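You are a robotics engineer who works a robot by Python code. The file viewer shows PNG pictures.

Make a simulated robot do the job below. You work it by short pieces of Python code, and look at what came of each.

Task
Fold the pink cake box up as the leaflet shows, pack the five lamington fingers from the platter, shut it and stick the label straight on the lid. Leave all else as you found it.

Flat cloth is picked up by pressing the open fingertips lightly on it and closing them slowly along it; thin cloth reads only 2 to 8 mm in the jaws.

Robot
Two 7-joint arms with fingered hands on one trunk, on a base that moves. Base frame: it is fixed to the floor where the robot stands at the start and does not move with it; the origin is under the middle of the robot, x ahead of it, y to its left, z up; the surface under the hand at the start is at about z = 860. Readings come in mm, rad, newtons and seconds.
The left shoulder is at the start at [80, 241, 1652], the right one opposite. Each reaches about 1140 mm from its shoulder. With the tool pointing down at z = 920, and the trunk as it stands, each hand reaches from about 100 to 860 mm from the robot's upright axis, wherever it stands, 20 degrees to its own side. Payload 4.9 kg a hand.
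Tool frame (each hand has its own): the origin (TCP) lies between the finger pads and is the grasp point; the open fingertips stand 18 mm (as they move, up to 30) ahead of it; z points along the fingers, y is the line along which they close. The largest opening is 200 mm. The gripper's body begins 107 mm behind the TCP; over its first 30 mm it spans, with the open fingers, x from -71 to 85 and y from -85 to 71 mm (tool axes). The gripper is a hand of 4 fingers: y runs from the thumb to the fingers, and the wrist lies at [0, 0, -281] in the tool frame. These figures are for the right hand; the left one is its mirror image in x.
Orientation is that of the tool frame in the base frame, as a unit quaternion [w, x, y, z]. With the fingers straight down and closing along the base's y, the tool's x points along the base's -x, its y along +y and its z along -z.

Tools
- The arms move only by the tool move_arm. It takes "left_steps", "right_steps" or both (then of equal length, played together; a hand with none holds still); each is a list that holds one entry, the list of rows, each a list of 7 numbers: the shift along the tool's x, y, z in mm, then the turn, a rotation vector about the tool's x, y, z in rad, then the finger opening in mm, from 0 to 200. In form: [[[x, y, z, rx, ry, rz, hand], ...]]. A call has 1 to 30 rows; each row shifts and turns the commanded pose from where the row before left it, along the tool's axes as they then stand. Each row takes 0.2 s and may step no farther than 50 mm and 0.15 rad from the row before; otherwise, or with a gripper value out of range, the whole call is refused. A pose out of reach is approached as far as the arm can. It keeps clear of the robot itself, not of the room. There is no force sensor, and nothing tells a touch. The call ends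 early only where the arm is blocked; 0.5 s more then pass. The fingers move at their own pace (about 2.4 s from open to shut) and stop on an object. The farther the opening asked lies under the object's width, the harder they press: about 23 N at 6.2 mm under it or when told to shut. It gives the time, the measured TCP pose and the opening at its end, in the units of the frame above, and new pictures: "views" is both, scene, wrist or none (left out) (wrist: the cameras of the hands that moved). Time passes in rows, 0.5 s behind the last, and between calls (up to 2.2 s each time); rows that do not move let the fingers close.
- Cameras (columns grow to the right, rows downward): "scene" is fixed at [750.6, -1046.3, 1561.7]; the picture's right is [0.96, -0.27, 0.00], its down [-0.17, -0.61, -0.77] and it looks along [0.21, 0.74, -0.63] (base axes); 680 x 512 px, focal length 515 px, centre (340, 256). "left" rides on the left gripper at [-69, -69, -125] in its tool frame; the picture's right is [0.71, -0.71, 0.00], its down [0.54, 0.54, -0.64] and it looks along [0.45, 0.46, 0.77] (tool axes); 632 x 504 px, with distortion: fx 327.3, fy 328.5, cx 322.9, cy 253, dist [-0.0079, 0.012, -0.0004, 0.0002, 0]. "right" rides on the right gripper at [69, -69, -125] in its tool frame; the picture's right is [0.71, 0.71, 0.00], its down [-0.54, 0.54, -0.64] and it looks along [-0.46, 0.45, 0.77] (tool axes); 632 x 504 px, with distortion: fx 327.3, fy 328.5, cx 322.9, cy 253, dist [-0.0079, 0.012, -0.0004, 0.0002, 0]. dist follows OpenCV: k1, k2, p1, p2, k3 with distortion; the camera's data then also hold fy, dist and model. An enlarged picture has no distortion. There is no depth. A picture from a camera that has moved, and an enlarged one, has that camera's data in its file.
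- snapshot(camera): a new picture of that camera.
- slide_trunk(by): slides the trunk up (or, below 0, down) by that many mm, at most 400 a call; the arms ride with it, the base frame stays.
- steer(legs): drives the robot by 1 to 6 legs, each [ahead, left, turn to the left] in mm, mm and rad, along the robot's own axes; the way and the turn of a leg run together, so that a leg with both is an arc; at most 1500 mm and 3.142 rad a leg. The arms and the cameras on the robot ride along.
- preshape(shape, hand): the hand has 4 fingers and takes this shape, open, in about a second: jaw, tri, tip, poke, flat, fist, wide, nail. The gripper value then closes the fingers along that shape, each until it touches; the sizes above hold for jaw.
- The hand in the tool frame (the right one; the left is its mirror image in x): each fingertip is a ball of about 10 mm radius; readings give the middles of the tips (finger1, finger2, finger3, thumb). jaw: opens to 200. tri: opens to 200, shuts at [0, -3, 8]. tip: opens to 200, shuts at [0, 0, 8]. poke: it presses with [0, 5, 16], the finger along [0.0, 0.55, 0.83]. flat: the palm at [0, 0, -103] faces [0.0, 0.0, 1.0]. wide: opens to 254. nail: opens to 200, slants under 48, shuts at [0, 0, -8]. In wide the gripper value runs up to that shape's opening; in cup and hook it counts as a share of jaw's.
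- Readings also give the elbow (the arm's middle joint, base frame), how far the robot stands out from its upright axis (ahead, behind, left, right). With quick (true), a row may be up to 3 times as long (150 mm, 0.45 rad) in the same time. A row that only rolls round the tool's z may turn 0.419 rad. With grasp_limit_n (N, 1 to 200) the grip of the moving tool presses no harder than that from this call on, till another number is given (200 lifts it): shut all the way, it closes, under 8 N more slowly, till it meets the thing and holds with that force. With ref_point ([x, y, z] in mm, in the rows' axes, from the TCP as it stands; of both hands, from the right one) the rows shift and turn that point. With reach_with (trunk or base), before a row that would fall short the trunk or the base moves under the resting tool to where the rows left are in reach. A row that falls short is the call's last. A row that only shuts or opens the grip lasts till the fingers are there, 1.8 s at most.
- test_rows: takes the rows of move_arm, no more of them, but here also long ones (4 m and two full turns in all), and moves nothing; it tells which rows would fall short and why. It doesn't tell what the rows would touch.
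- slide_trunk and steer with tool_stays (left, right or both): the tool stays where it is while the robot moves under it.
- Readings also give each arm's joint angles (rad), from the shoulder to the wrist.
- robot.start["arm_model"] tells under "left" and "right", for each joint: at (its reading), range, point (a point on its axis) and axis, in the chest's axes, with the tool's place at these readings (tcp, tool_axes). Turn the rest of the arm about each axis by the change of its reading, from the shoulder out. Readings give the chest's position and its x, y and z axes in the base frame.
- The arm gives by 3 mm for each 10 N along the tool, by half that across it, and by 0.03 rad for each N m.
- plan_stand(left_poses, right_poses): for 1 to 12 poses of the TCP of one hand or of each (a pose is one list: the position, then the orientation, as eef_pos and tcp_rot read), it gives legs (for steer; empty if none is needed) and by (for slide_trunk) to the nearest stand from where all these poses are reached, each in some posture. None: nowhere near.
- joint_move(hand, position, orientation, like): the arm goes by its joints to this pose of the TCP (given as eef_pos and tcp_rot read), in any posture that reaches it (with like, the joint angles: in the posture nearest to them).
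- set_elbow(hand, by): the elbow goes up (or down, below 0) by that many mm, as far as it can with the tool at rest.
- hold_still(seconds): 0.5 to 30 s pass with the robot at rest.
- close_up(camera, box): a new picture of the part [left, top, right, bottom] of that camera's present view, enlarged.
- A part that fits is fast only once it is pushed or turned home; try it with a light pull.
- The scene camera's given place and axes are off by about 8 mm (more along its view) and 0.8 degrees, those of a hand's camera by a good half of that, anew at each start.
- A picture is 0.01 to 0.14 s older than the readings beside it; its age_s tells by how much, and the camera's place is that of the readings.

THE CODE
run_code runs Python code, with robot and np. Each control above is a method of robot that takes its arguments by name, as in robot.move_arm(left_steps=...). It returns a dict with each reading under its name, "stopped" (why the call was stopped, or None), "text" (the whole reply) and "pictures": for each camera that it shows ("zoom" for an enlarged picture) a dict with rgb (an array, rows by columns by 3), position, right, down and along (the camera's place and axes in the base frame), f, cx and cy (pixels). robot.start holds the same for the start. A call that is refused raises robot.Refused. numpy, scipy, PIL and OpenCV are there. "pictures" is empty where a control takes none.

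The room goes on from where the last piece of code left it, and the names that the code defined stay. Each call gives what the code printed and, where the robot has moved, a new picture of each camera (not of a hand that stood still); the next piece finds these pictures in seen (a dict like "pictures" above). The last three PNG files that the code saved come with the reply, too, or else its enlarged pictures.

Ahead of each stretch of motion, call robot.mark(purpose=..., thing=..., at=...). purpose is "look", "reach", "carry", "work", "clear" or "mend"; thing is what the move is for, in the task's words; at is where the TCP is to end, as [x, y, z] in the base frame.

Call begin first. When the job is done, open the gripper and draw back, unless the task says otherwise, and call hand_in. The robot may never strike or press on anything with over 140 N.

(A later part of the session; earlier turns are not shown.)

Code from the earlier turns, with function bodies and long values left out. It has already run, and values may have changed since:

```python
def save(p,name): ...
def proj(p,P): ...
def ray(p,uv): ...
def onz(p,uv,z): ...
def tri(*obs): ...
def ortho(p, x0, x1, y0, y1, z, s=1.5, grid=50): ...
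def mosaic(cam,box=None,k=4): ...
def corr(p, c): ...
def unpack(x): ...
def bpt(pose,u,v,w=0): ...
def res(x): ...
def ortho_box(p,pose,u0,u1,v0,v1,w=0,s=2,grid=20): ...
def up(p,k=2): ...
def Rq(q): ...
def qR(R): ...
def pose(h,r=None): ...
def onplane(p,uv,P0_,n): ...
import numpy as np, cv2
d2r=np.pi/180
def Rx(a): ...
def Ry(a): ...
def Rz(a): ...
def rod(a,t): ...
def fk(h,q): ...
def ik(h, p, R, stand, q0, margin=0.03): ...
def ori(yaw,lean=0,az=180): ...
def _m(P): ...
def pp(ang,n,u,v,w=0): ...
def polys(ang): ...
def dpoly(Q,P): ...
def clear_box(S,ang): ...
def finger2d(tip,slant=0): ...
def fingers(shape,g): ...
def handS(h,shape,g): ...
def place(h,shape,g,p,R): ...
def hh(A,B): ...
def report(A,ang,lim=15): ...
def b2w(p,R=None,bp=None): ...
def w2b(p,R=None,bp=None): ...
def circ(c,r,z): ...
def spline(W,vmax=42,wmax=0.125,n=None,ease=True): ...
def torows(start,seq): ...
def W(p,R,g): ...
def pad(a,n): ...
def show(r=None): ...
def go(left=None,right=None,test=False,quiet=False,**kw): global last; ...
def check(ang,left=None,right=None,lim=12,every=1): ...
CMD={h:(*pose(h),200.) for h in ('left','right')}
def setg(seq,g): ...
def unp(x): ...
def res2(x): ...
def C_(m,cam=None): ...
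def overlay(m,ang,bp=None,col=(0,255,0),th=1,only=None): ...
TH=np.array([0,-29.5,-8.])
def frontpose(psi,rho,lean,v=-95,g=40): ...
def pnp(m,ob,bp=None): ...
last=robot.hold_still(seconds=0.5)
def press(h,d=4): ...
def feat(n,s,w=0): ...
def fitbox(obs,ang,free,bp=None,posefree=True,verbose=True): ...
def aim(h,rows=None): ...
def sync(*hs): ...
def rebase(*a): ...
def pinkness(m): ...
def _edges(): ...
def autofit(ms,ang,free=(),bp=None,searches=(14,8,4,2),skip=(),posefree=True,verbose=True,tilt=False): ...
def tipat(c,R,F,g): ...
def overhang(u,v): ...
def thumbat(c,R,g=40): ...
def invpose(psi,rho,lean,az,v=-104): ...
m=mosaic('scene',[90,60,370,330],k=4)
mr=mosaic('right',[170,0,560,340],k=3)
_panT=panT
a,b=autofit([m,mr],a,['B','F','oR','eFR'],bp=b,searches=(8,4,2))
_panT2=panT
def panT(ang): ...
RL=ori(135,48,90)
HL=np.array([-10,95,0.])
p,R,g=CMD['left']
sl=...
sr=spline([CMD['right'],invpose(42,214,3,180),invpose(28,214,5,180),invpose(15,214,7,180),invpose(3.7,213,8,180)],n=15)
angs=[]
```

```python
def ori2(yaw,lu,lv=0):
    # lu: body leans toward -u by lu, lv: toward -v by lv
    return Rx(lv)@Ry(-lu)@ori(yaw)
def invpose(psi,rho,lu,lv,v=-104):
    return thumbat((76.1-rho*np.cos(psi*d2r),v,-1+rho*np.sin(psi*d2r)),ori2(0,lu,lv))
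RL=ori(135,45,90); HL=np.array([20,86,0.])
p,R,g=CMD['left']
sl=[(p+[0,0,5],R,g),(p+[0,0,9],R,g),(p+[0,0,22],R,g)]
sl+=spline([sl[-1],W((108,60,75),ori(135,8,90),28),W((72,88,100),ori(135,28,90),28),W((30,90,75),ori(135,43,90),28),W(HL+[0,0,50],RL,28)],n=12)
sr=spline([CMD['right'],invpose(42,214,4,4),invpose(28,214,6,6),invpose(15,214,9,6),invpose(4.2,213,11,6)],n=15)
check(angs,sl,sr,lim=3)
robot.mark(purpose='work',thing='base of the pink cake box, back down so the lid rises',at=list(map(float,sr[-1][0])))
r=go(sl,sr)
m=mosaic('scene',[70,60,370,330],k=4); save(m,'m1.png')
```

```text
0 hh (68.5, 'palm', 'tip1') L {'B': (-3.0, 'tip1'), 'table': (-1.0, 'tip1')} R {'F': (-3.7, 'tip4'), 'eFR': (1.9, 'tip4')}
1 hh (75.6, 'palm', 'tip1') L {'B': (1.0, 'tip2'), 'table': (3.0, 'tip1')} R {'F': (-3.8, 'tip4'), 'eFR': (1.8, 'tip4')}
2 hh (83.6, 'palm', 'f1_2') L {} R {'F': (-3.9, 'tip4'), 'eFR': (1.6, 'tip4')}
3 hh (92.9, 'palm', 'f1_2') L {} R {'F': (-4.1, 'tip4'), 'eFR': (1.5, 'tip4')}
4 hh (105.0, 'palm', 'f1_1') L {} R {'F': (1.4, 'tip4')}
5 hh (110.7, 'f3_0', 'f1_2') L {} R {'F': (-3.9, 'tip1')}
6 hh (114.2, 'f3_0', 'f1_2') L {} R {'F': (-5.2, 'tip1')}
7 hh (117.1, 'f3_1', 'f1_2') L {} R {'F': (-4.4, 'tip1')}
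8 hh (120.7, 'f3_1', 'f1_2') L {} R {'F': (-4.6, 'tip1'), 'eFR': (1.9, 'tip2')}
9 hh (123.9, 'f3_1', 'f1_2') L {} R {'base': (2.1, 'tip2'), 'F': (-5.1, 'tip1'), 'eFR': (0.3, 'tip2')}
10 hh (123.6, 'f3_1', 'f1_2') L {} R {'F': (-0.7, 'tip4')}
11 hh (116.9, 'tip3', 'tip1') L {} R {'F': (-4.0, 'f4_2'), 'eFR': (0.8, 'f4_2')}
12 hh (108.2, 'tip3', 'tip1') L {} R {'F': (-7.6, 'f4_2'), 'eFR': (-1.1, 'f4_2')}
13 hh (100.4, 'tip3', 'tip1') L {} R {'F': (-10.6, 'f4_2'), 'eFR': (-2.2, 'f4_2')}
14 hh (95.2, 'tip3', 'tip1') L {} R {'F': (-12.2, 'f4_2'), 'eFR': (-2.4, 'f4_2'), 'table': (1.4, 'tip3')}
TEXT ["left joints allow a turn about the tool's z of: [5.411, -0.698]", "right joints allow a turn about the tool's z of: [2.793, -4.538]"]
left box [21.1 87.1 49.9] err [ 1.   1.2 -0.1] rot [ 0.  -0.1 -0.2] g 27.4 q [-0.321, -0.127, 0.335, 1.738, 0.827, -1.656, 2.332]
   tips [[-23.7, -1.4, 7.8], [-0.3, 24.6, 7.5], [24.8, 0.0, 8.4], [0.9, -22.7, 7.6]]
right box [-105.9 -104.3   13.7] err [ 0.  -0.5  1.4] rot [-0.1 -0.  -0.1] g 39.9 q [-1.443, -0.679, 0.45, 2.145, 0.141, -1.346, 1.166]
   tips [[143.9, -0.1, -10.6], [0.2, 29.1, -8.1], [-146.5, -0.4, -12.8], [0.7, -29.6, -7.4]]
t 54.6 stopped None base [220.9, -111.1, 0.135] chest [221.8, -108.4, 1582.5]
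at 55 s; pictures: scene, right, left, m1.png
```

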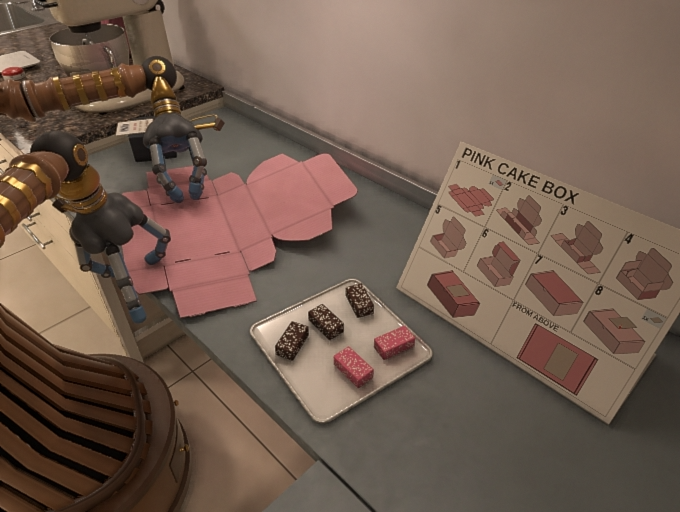

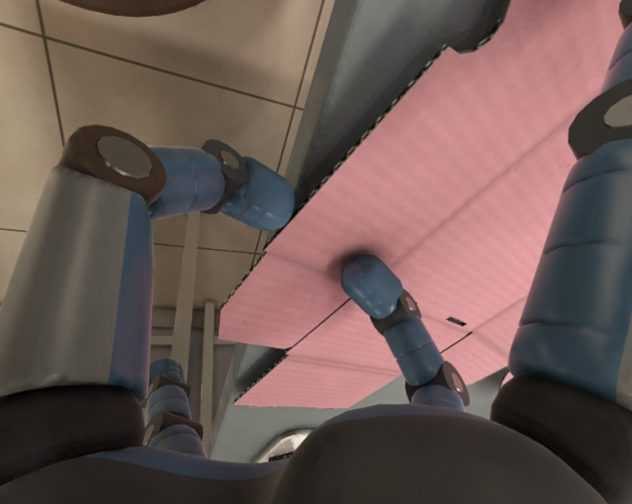

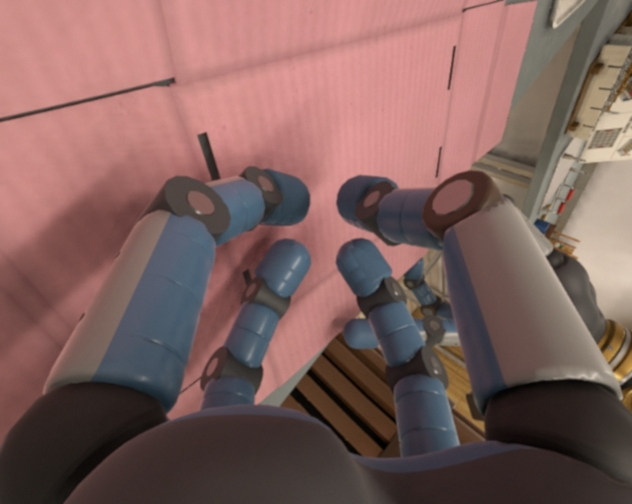

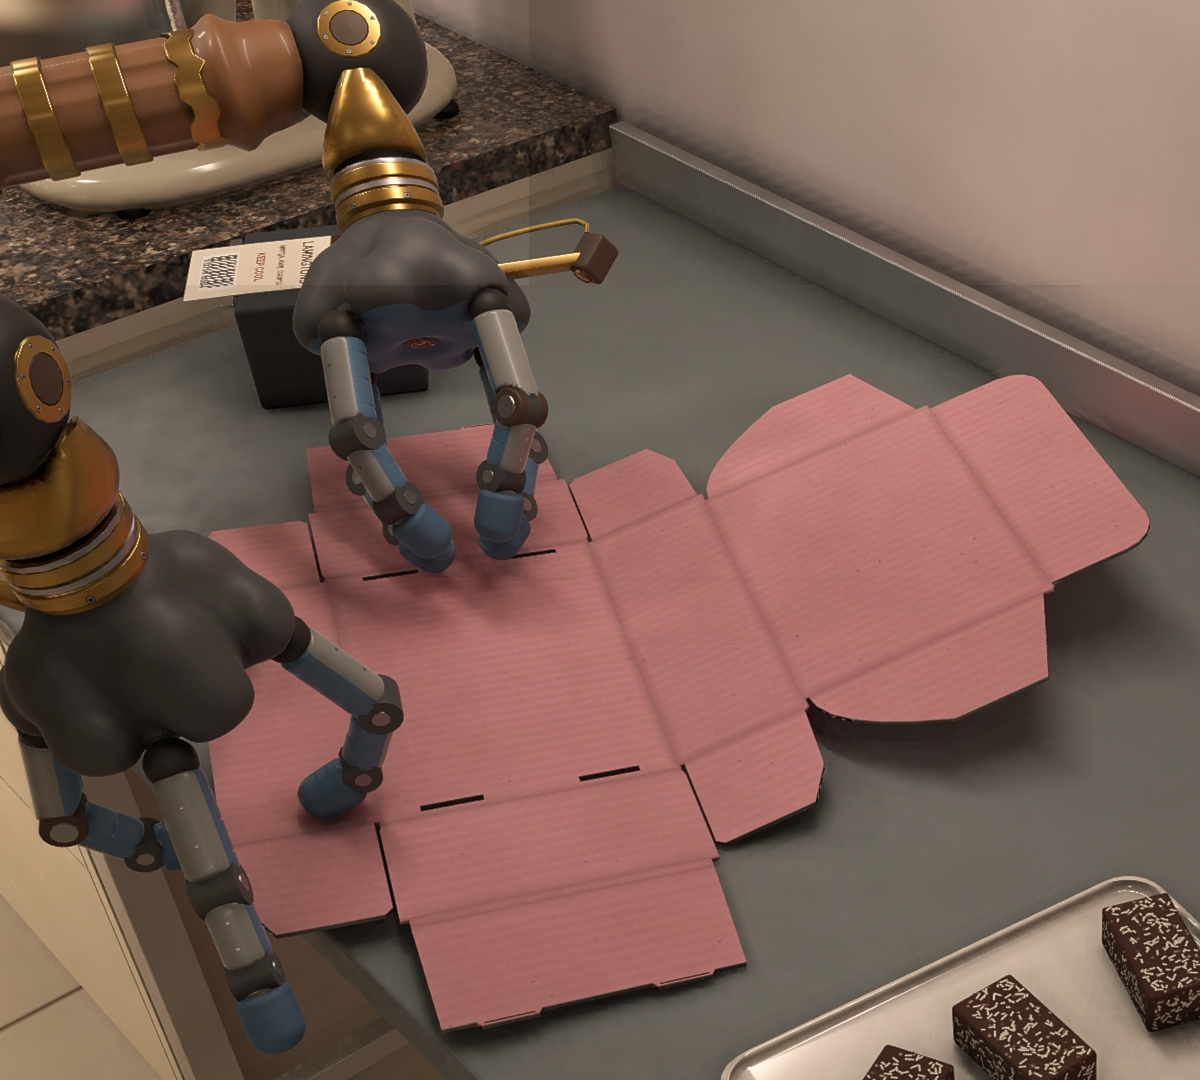

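```python
mr=mosaic('right',[170,0,560,420],k=3); ml=mosaic('left',[0,0,560,220],k=2.5)
a,b=fitbox([(m,[('inF',-1,(745,963)),('inN',-1,(442,1028)),('s1n',-1,(421,807)),('s2f',-1,(638,768)),('lidF',-1,(1054,588)),('lidF',1,(929,406)),('fl1',-1,(1048,676)),('fl1',1,(850,375)),('be2',-1,(816,801)),('be2',1,(646,450)),('s1n',1,(363,578)),('inN',1,(305,449)),('fe2',1,(211,532))])],{'B':20,'inv':2},['B','inv','lid','F'])
a,b=autofit([m,mr,ml],a,['B','inv','lid','tuck','F','oR','eFR','flR','oL'],bp=b,searches=(8,4,2)); overlay(m,a,b).save('m1.png'); overlay(mr,a,b).save('m2.png')
BP=b.copy(); ANG=a
p,R=pose('right'); print('thumb',w2b(p+R@TH),'edge',pp(a,'F',-151.2,-100),'f2',w2b(p+R@[0,29.5,-8]))
print([ (x,round(overhang(*x),1)) for x in [(-151,-115),(-151,-100),(-146,-162),(-70,-272),(-76,-118)]])
```

```text
shift [18.1  0.7  2.6] pose [679.9 -63.2] 6.78 {'B': (np.float64(18.9), np.float64(1.5)), 'inv': (np.float64(4.8), np.float64(0.4)), 'lid': (np.float64(-1.0), np.float64(1.8)), 'F': (np.float64(-1.0), np.float64(1.8))} rms 0.35 max 1.3 cam err [[-0.  0.  0.]]
shift [ 0.3 -0.1  0. ] pose [680.1 -63.3] 6.82 {'B': (18.4, 0.5), 'inv': (4.2, 0.1), 'lid': (-0.6, 0.6), 'tuck': (-2.6, 0.9), 'F': (1.9, 0.6), 'oR': (0.1, 0.2), 'eFR': (-0.2, 0.4), 'flR': (-0.3, 0.6), 'oL': (0.6, 0.2)} n [250, 78, 46] rms 0.39 camerr [[-0.   0.   0. ]
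 [-1.4  0.5 -0.4]
 [ 0.4 -0.6 -0.6]]
thumb [-159.3  -96.6   15.9] edge [-150.3 -100.    19.2] f2 [-101.5 -100.5   27.2]
[((-151, -115), np.float64(10.7)), ((-151, -100), np.float64(5.1)), ((-146, -162), np.float64(23.8)), ((-70, -272), np.float64(-5.2)), ((-76, -118), np.float64(-57.6))]
at 55 s; pictures: m1.png, m2.png
```

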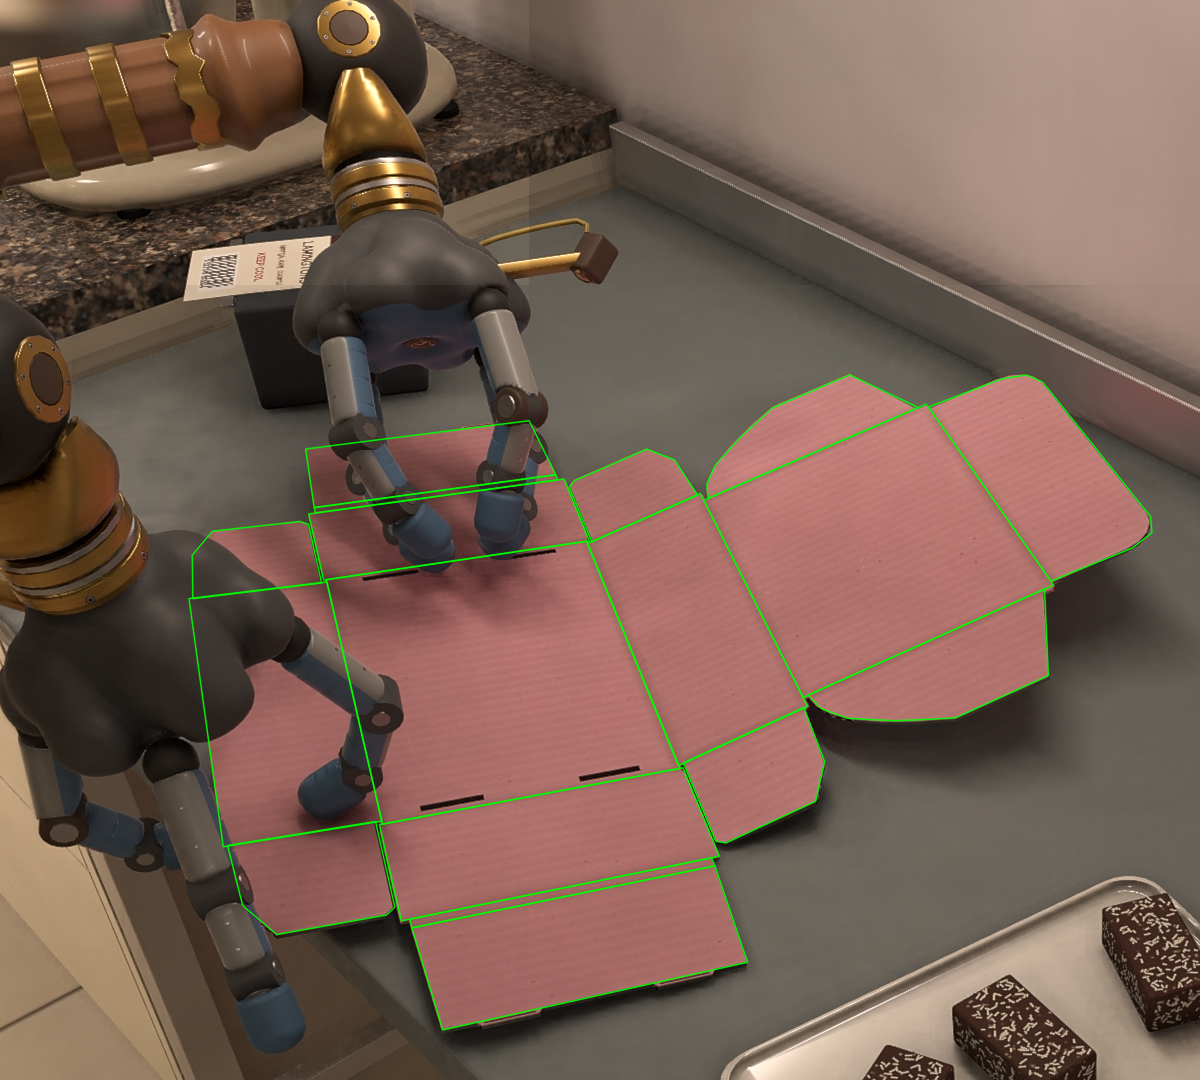

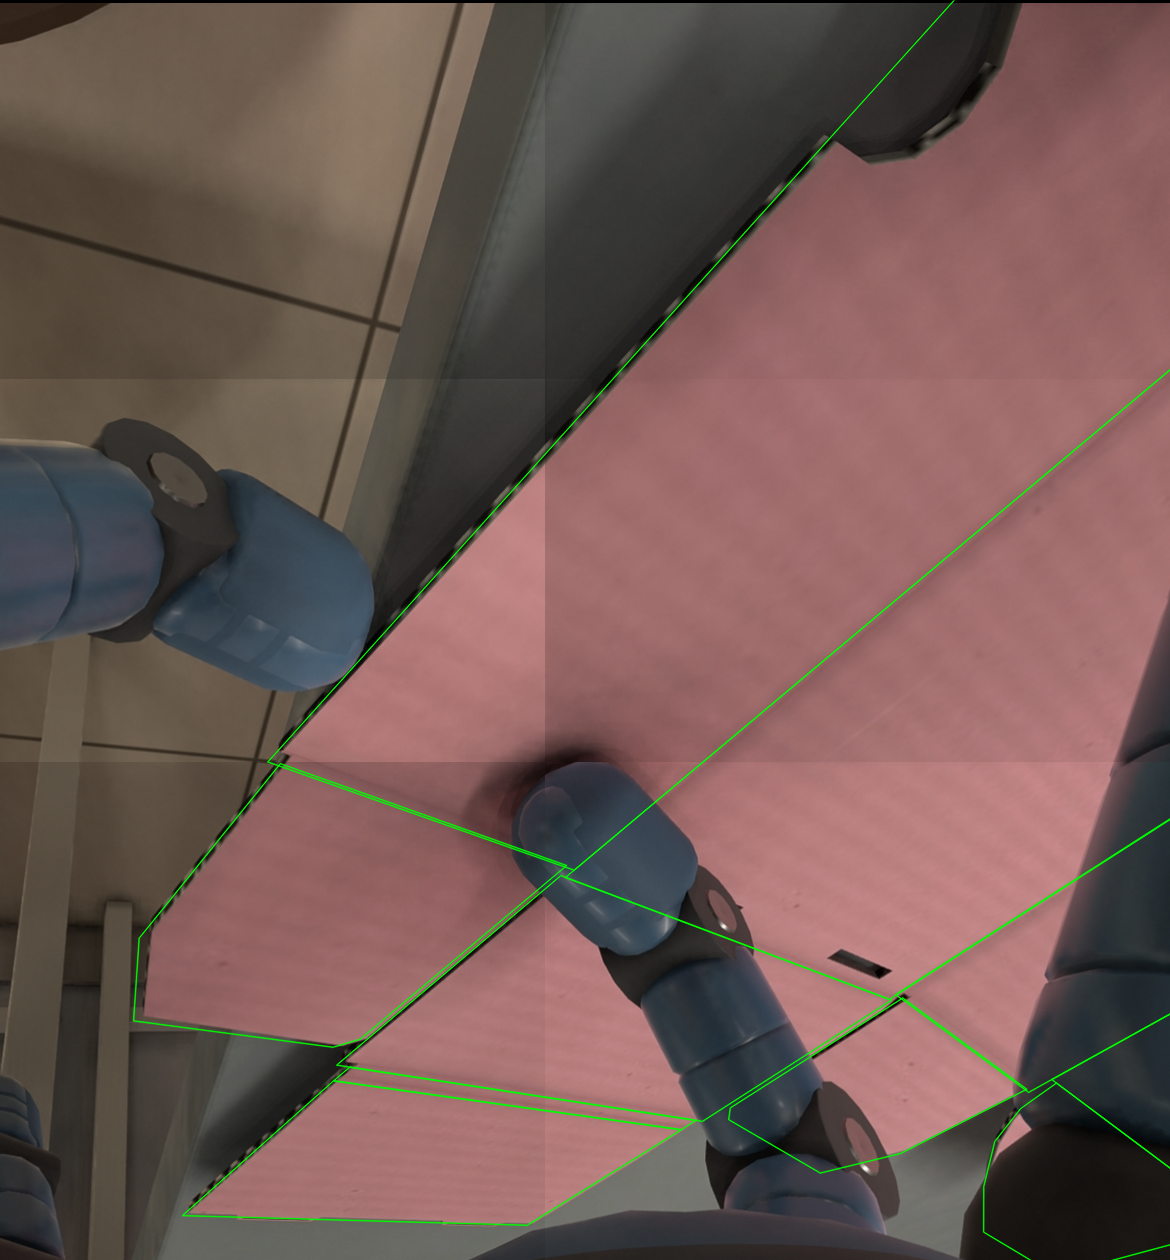

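```python
sr=[thumbat((-161.5,-97,12),ori2(0,15,5)),thumbat((-161,-98,9),ori2(0,18.5,4.5)),thumbat((-155,-99,8.5),ori2(0,19.5,4)),thumbat((-147,-100,8.5),ori2(0,19.5,4)),thumbat((-141,-100,9),ori2(0,19.5,4)),thumbat((-138,-100,10),ori2(0,19.5,4))]
robot.mark(purpose='mend',thing='front edge of the pink cake box',at=list(map(float,sr[-1][0])))
r=go(None,sr)
m=mosaic('scene',[70,120,370,330],k=4); mr=mosaic('right',[170,0,560,420],k=3)
a,b=autofit([m,mr],ANG,['B','inv','F'],searches=(14,8,4,2)); overlay(m,a,b).save('m1.png'); overlay(mr,a,b).save('m2.png')
p,R=pose('right'); print('thumb',w2b(p+R@TH,bp=b),'edge',pp(a,'F',-151.2,-100),'f2',w2b(p+R@[0,29.5,-8],bp=b))
```

```text
TEXT ["right joints allow a turn about the tool's z of: [2.793, -4.538]"]
left box [ 6.7 87.5 50.2] err [1.  1.1 0.2] rot [ 0.1 -0.1 -0.2] g 27.4 q [-0.323, -0.127, 0.335, 1.74, 0.827, -1.656, 2.334]
   tips [[-23.7, -1.4, 7.8], [-0.3, 24.6, 7.5], [24.8, 0.0, 8.4], [0.9, -22.7, 7.6]]
right box [-106.9  -99.8   13.2] err [0.5 0.4 0.9] rot [ 0.1  0.2 -0.2] g 39.6 q [-1.447, -0.684, 0.407, 2.133, -0.031, -1.288, 1.192]
   tips [[143.9, -0.1, -10.6], [0.1, 30.0, -7.2], [-146.5, -0.4, -12.8], [0.4, -30.3, -8.6]]
t 56.2 stopped None base [220.9, -111.1, 0.135] chest [221.7, -108.4, 1582.7]
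shift [16.8  4.8  2.5] pose [696.9 -58.5] 9.31 {'B': (18.0, 0.2), 'inv': (1.3, 0.2), 'F': (1.9, 0.5)} n [266, 88] rms 0.45 camerr [[-0.   0.   0. ]
 [-0.8  1.2  0.7]]
thumb [-159.   -95.5   11. ] edge [-151.  -100.     7.6] f2 [-103.4  -99.5   30.5]
at 56 s; pictures: scene, right, m1.png, m2.png
```

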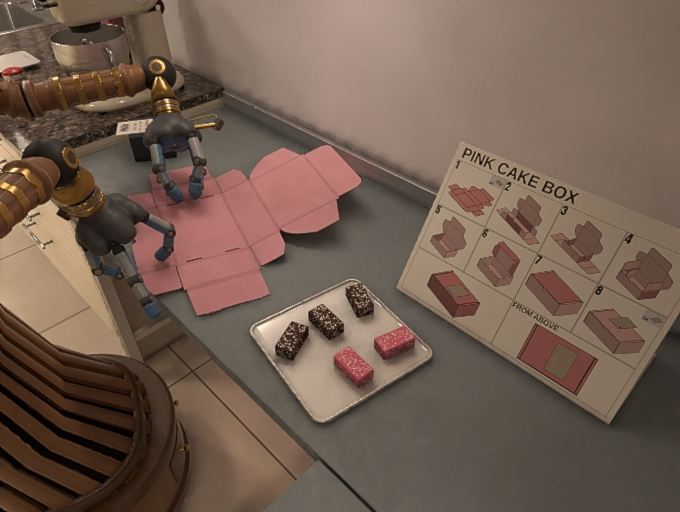

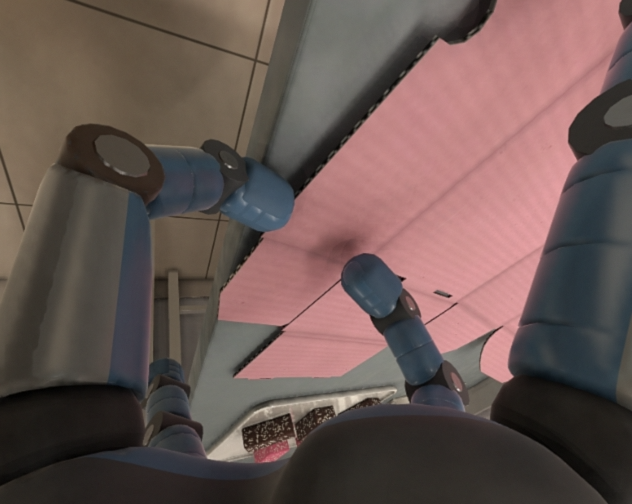

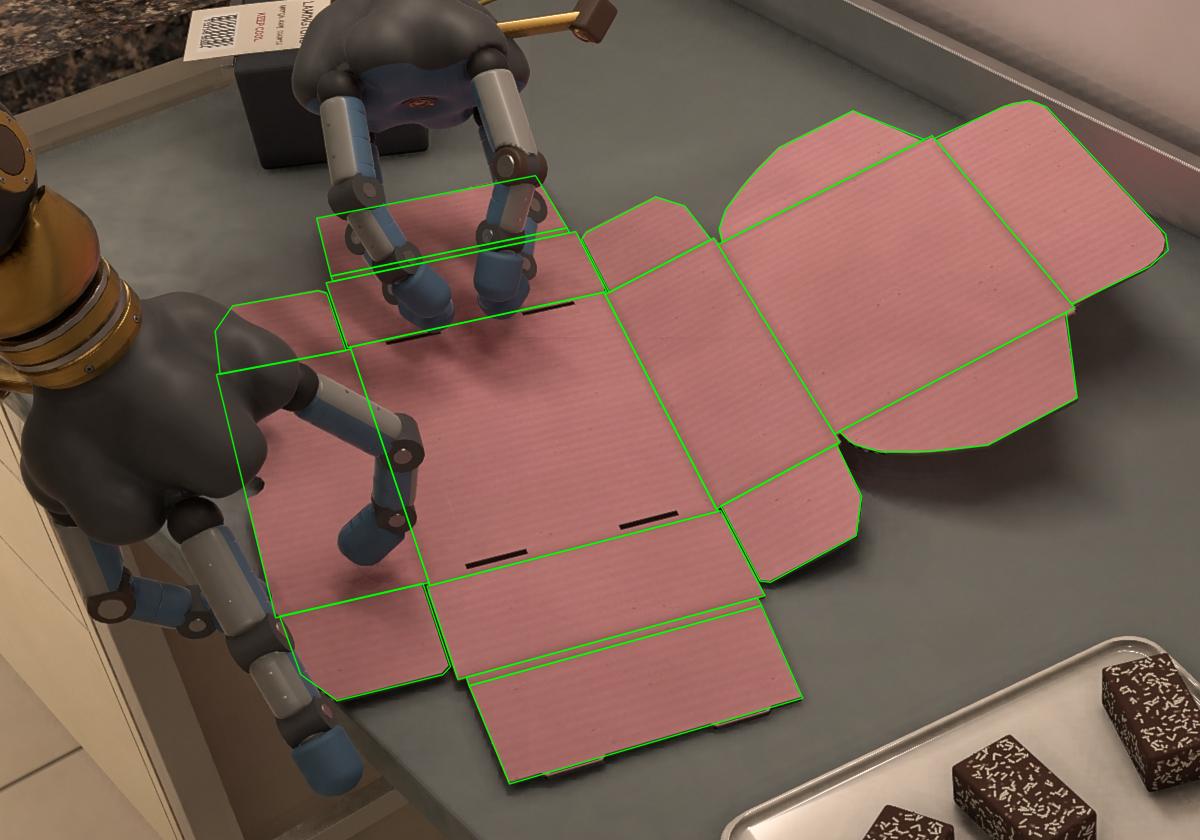

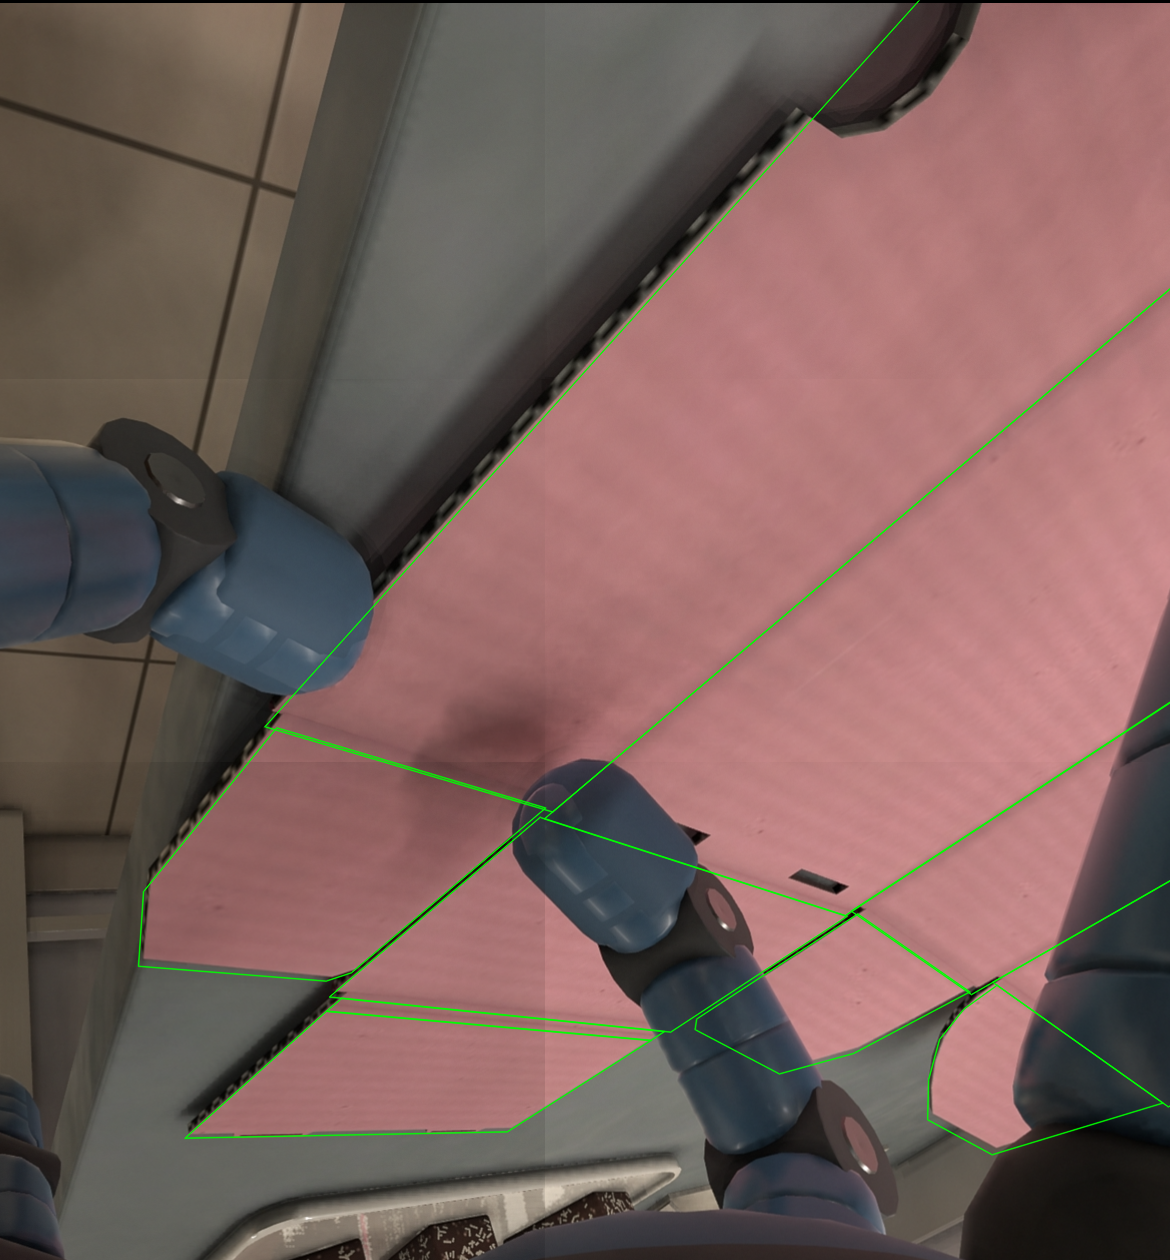

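```python
BP=b.copy(); ANG=a
print(overhang(-151,-115),overhang(-70,-272))
RL=ori(132,45,88); F1=np.array([-24,0,8.])
sl=spline([CMD['left'],tipat((90,92,58),RL,F1,28),tipat((138,92,48),RL,F1,28)],vmax=35)
sl+=[tipat((140,92,w),RL,F1,28) for w in (36,30,25.5,22)]
n=len(sl)
RT=ori2(0,21,4)
sr=pad([thumbat((-163,-96,12),RT),thumbat((-165,-97,13),RT)],n)
check({'B':18,'F':2,'inv':0},sl,sr,lim=3)
robot.mark(purpose='mend',thing='front edge of the pink cake box, lifted by pressing the back wall',at=list(map(float,sl[-1][0])))
r=go(sl,sr)
m=mosaic('scene',[70,120,370,330],k=4); mr=mosaic('right',[170,0,560,420],k=3)
a=dict(ANG); a['inv']=6.5
a,b=autofit([m,mr],a,['B','inv','F'],searches=(14,8,4,2)); overlay(m,a,b).save('m1.png'); overlay(mr,a,b).save('m2.png')
p,R=pose('right'); print('thumb',w2b(p+R@TH,bp=b),'edge',pp(a,'F',-151.2,-100),'f2',w2b(p+R@[0,29.5,-8],bp=b))
```

```text
-8.63868776838757 -32.153275156064126
0 hh (106.6, 'tip3', 'tip1') L {} R {'table': (0.0, 'f4_2')}
1 hh (133.6, 'tip3', 'tip1') L {} R {'table': (1.0, 'f4_2')}
2 hh (162.1, 'tip3', 'tip1') L {} R {'table': (1.0, 'f4_2')}
3 hh (189.5, 'tip3', 'tip1') L {} R {'table': (1.0, 'f4_2')}
4 hh (209.4, 'f3_1', 'tip1') L {} R {'table': (1.0, 'f4_2')}
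5 hh (219.5, 'f3_1', 'tip1') L {} R {'table': (1.0, 'f4_2')}
6 hh (217.4, 'f3_1', 'tip1') L {} R {'table': (1.0, 'f4_2')}
7 hh (215.7, 'f3_1', 'tip1') L {'B': (-1.8, 'tip1'), 'lid': (-0.6, 'tip1')} R {'table': (1.0, 'f4_2')}
8 hh (214.5, 'f3_1', 'tip1') L {'B': (-6.0, 'tip1'), 'lid': (-3.3, 'tip1')} R {'table': (1.0, 'f4_2')}
9 hh (213.6, 'f3_1', 'tip1') L {'B': (-9.4, 'tip1'), 'lid': (-3.9, 'tip1'), 'flL': (2.3, 'f1_2')} R {'table': (1.0, 'f4_2')}
TEXT ["left joints allow a turn about the tool's z of: [5.236, -0.698]", "right joints allow a turn about the tool's z of: [2.793, -4.538]"]
left box [122.4  86.   40.6] err [-0.1 -0.5  1.2] rot [ 0.1 -0.   0. ] g 27.4 q [-0.257, 0.157, 0.37, 1.415, 0.724, -1.648, 2.244]
   tips [[-23.5, 0.2, 8.0], [-0.3, 24.6, 7.5], [24.8, 0.0, 8.4], [0.9, -22.7, 7.6]]
right box [-133.3  -98.7   15.4] err [ 1.6 -1.3 -0.7] rot [ 0.1  0.1 -0.1] g 39.9 q [-1.464, -0.716, 0.384, 2.15, -0.063, -1.264, 1.199]
   tips [[143.9, -0.1, -10.6], [0.1, 30.0, -7.2], [-146.5, -0.4, -12.8], [0.4, -30.3, -8.6]]
t 58.7 stopped None base [220.9, -111.1, 0.135] chest [222.8, -107.8, 1581.1]
shift [ 0.2  0.6 -0. ] pose [697.1 -58. ] 9.31 {'B': (16.1, 0.2), 'inv': (6.1, 0.1), 'F': (1.3, 0.5)} n [246, 89] rms 0.4 camerr [[ 0.   0.   0. ]
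 [-2.  -0.3 -0.4]]
thumb [-163.9  -99.    12.4] edge [-149.6 -100.    25.7] f2 [-108.8 -100.6   33.4]
at 59 s; pictures: scene, right, left, m1.png, m2.png
```

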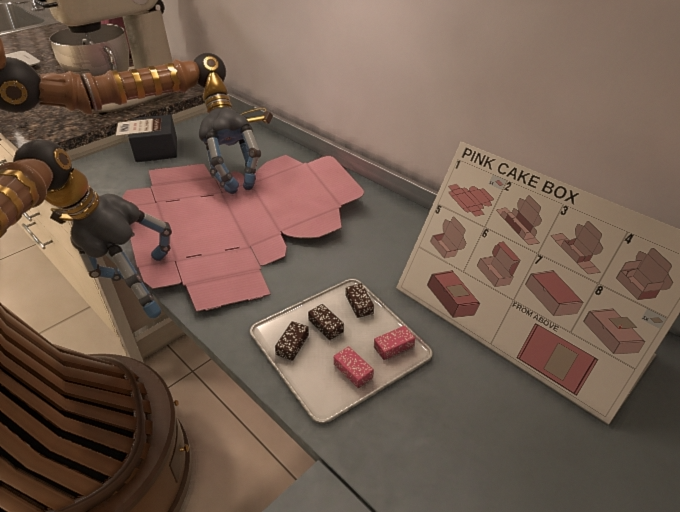

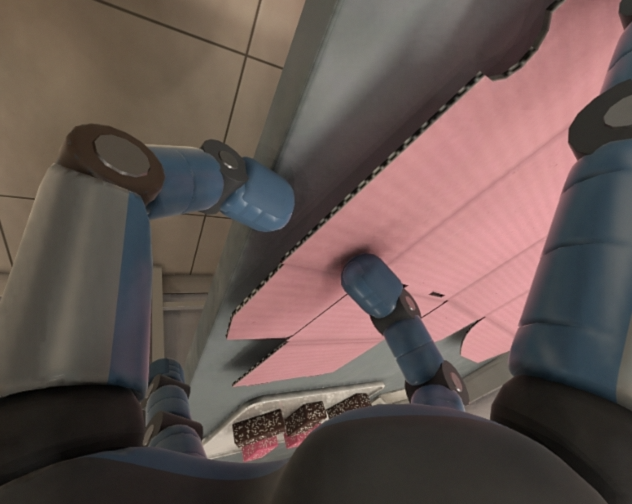

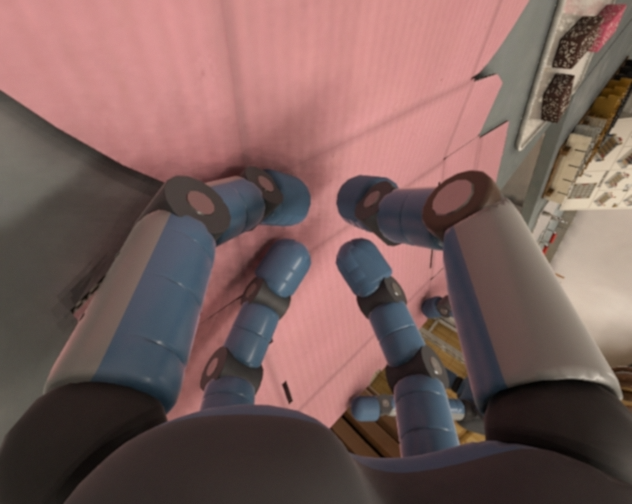

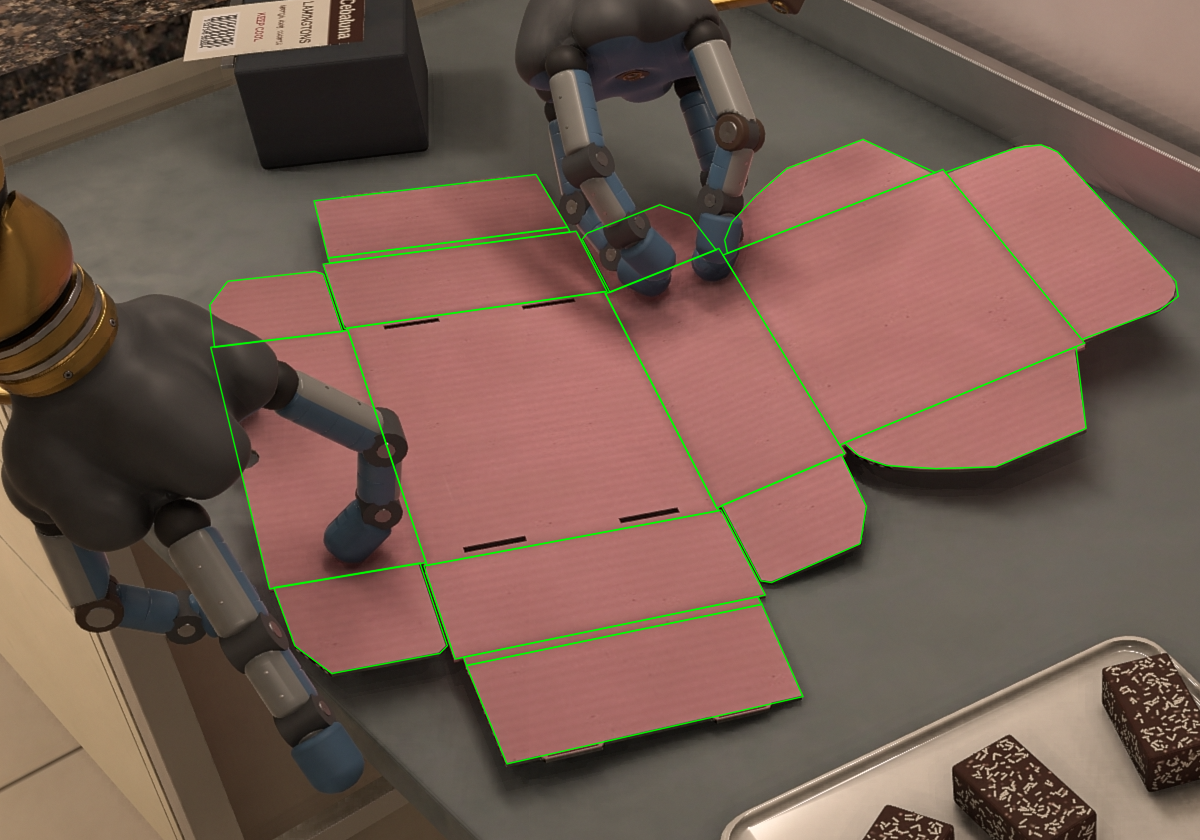

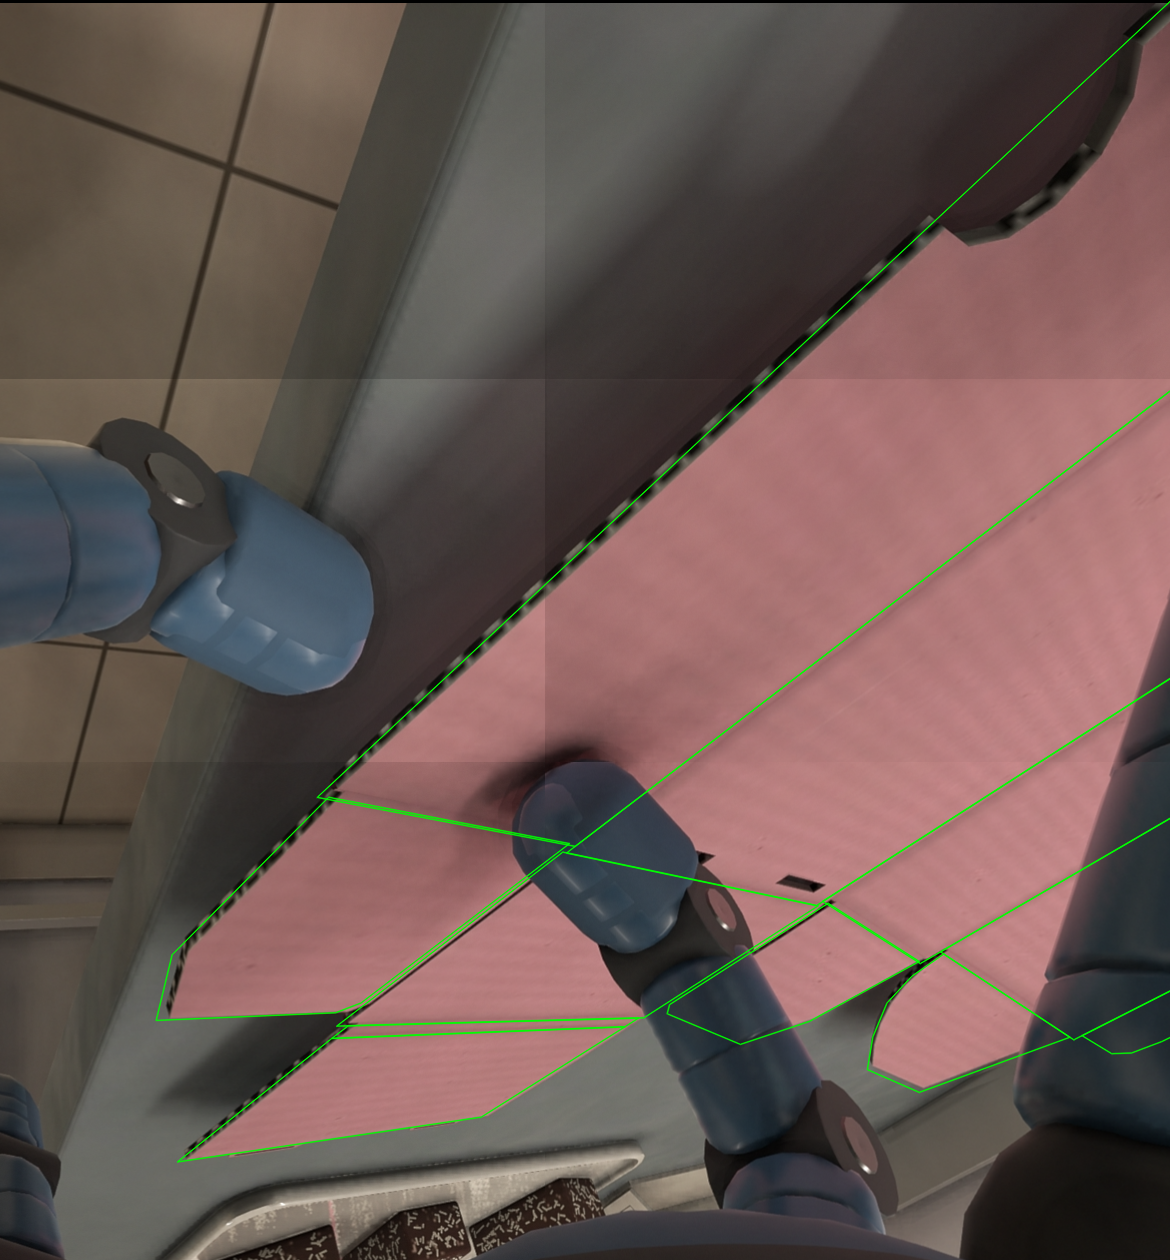

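```python
BP=b.copy(); ANG=a
sr=[thumbat(c,RT) for c in [(-159,-98,12),(-150,-98,12),(-142,-98,12.3),(-137,-98,13.5)]]
robot.mark(purpose='reach',thing='front wall of the pink cake box',at=list(map(float,sr[-1][0])))
r=go(None,sr,quiet=True)
RL=ori(132,45,88); HL=np.array([28,84,0.])
p,R,g=CMD['left']
sl=[(p+[0,0,10],R,g)]
sl+=spline([sl[-1],W((105,86,62),RL,28),W((40,84,58),RL,28),W(HL+[0,0,44],RL,28)],vmax=32)+[W(HL+[0,0,w],RL,28) for w in (37,31,26.5)]
robot.mark(purpose='reach',thing='base of the pink cake box, to hold it down',at=list(map(float,sl[-1][0])))
r=go(sl,None)
m=mosaic('scene',[70,120,370,330],k=4); mr=mosaic('right',[170,0,560,420],k=3)
a=dict(ANG); a.update(inv=0,B=18,F=23)
a,b=autofit([m,mr],a,['B','F'],searches=(14,8,4,2)); overlay(m,a,b).save('m1.png')
p,R=pose('right'); print('thumb',w2b(p+R@TH,bp=b),'edge',pp(a,'F',-151.2,-100),'f2',w2b(p+R@[0,29.5,-8],bp=b))
```

```text
TEXT ["right joints allow a turn about the tool's z of: [2.793, -4.363]"]
TEXT ["left joints allow a turn about the tool's z of: [5.236, -0.698]"]
left box [26.7 85.7 28.8] err [-1.6  1.4  2.3] rot [ 0.1  0.1 -0.1] g 27.4 q [-0.295, -0.066, 0.332, 1.63, 0.805, -1.602, 2.3]
   tips [[-21.4, -0.6, 6.7], [2.7, 20.2, 6.8], [24.8, 0.0, 8.4], [0.9, -22.7, 7.6]]
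right box [-107.   -98.8   15.5] err [-0.3 -0.7 -1.1] rot [ 0.1 -0.1 -0.1] g 39.5 q [-1.471, -0.682, 0.456, 2.121, -0.017, -1.264, 1.134]
   tips [[143.9, -0.1, -10.6], [0.1, 30.0, -7.2], [-146.5, -0.4, -12.8], [0.2, -31.4, -7.6]]
t 62.5 stopped None base [220.9, -111.1, 0.135] chest [223.0, -107.9, 1581.1]
shift [ 2.  -3.2  0.5] pose [699.1 -61.1] 9.77 {'B': (14.4, 0.2), 'F': (12.8, 1.4)} n [125, 42] rms 0.67 camerr [[ 0.   0.  -0. ]
 [ 0.6 -3.2  0.4]]
thumb [-139.6  -94.    12.4] edge [-149.1 -100.    16.6] f2 [-84.6 -96.   33.6]
at 62 s; pictures: scene, right, left, m1.png
```

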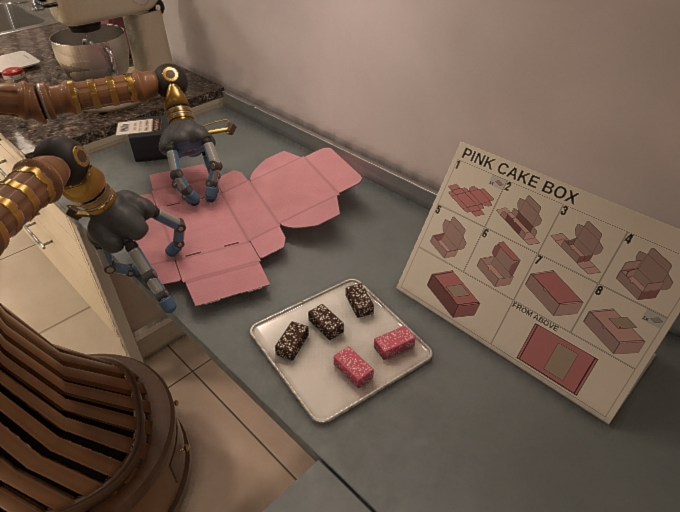

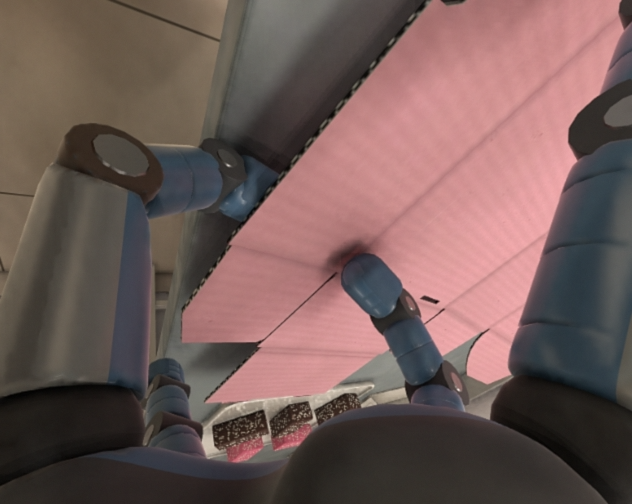

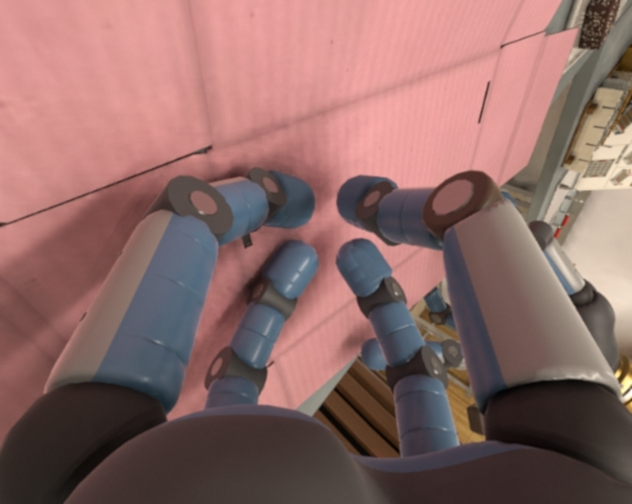

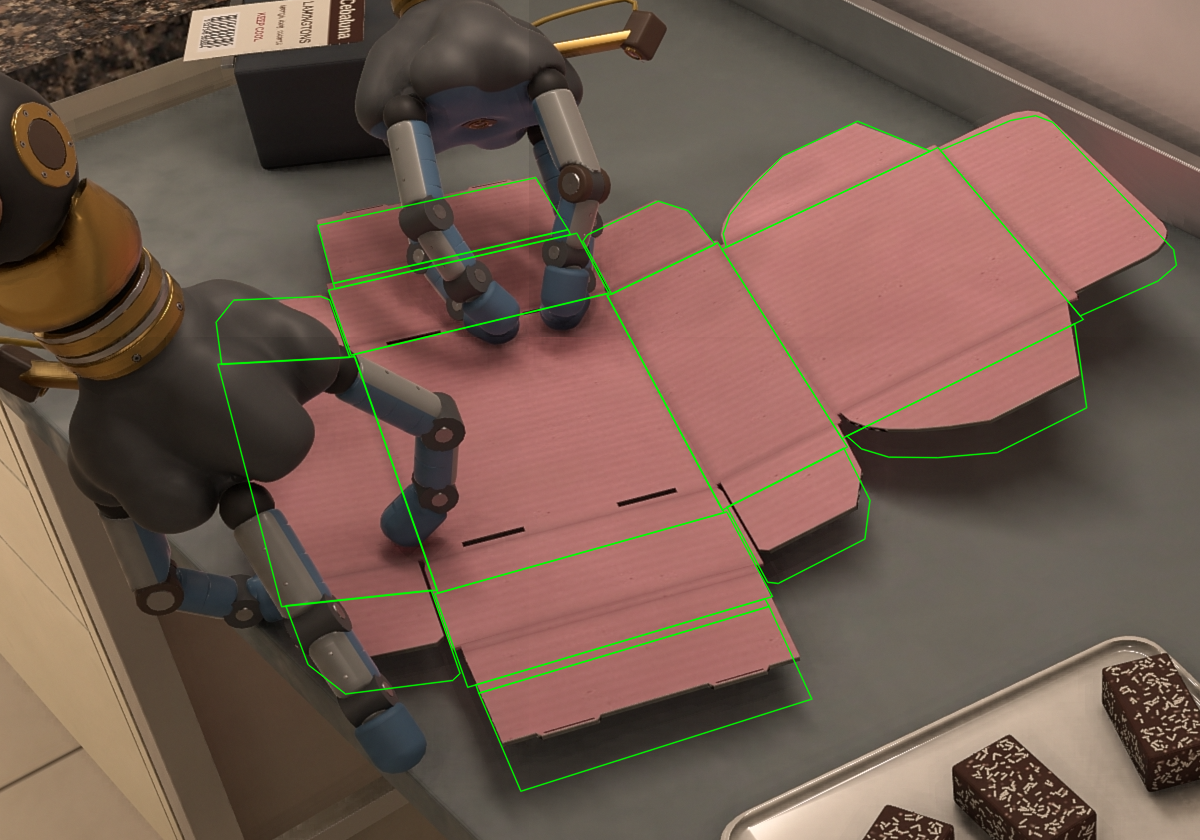

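```python
_panT3=panT
def panT(ang):
    T=_panT3(ang)
    for key,vv,sg in (('rollL',117.6,-1),('rollR',-117.6,1)):
        if ang.get(key):
            Q=Rx(sg*ang[key]); c=np.array([0,vv,-2]); T={n:(Q@R,Q@(t-c)+c) for n,(R,t) in T.items()}
    return T
a,b=fitbox([(m,[('inF',-1,(799,657)),('inN',-1,(505,741)),('s1n',-1,(463,544)),('s2f',-1,(676,490)),('s2n',-1,(618,504)),('lidF',-1,(1078,297)),('fl1',-1,(1079,376)),('fl1',1,(853,121)),('be2',-1,(857,505)),('be2',1,(657,201)),('inN',1,(317,220)),('inF',1,(536,177))])],{'B':18,'inv':1,'rollL':3,'F':8,'oL':3},['B','inv','rollL','oL'])
a,b=autofit([m,mr],a,['B','F','inv','rollL','oL'],bp=b,searches=(8,8,4,2)); overlay(m,a,b).save('m1.png'); overlay(mr,a,b).save('m2.png')
p,R=pose('right'); print('thumb',w2b(p+R@TH,bp=b),'edge',pp(a,'F',-151.2,-100),'f2',w2b(p+R@[0,29.5,-8],bp=b))
```

```text
shift [0.5 4.1 0.3] pose [697.6 -53.8] 9.58 {'B': (np.float64(14.7), np.float64(0.6)), 'inv': (np.float64(1.3), np.float64(0.4)), 'rollL': (np.float64(3.2), np.float64(0.2)), 'oL': (np.float64(2.4), np.float64(0.6))} rms 0.35 max 0.9 cam err [[0. 0. 0.]]
shift [ 0.3 -2.2  0. ] pose [697.9 -56. ] 9.61 {'B': (14.5, 0.2), 'F': (3.9, 0.6), 'inv': (1.2, 0.1), 'rollL': (3.5, 0.1), 'oL': (3.3, 0.2)} n [207, 95] rms 0.43 camerr [[-0.   0.   0. ]
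 [ 0.2 -1.7  1.1]]
thumb [-139.   -99.6   12.4] edge [-150.8  -98.9   23.1] f2 [ -84.  -101.6   33.6]
at 62 s; pictures: m1.png, m2.png
```

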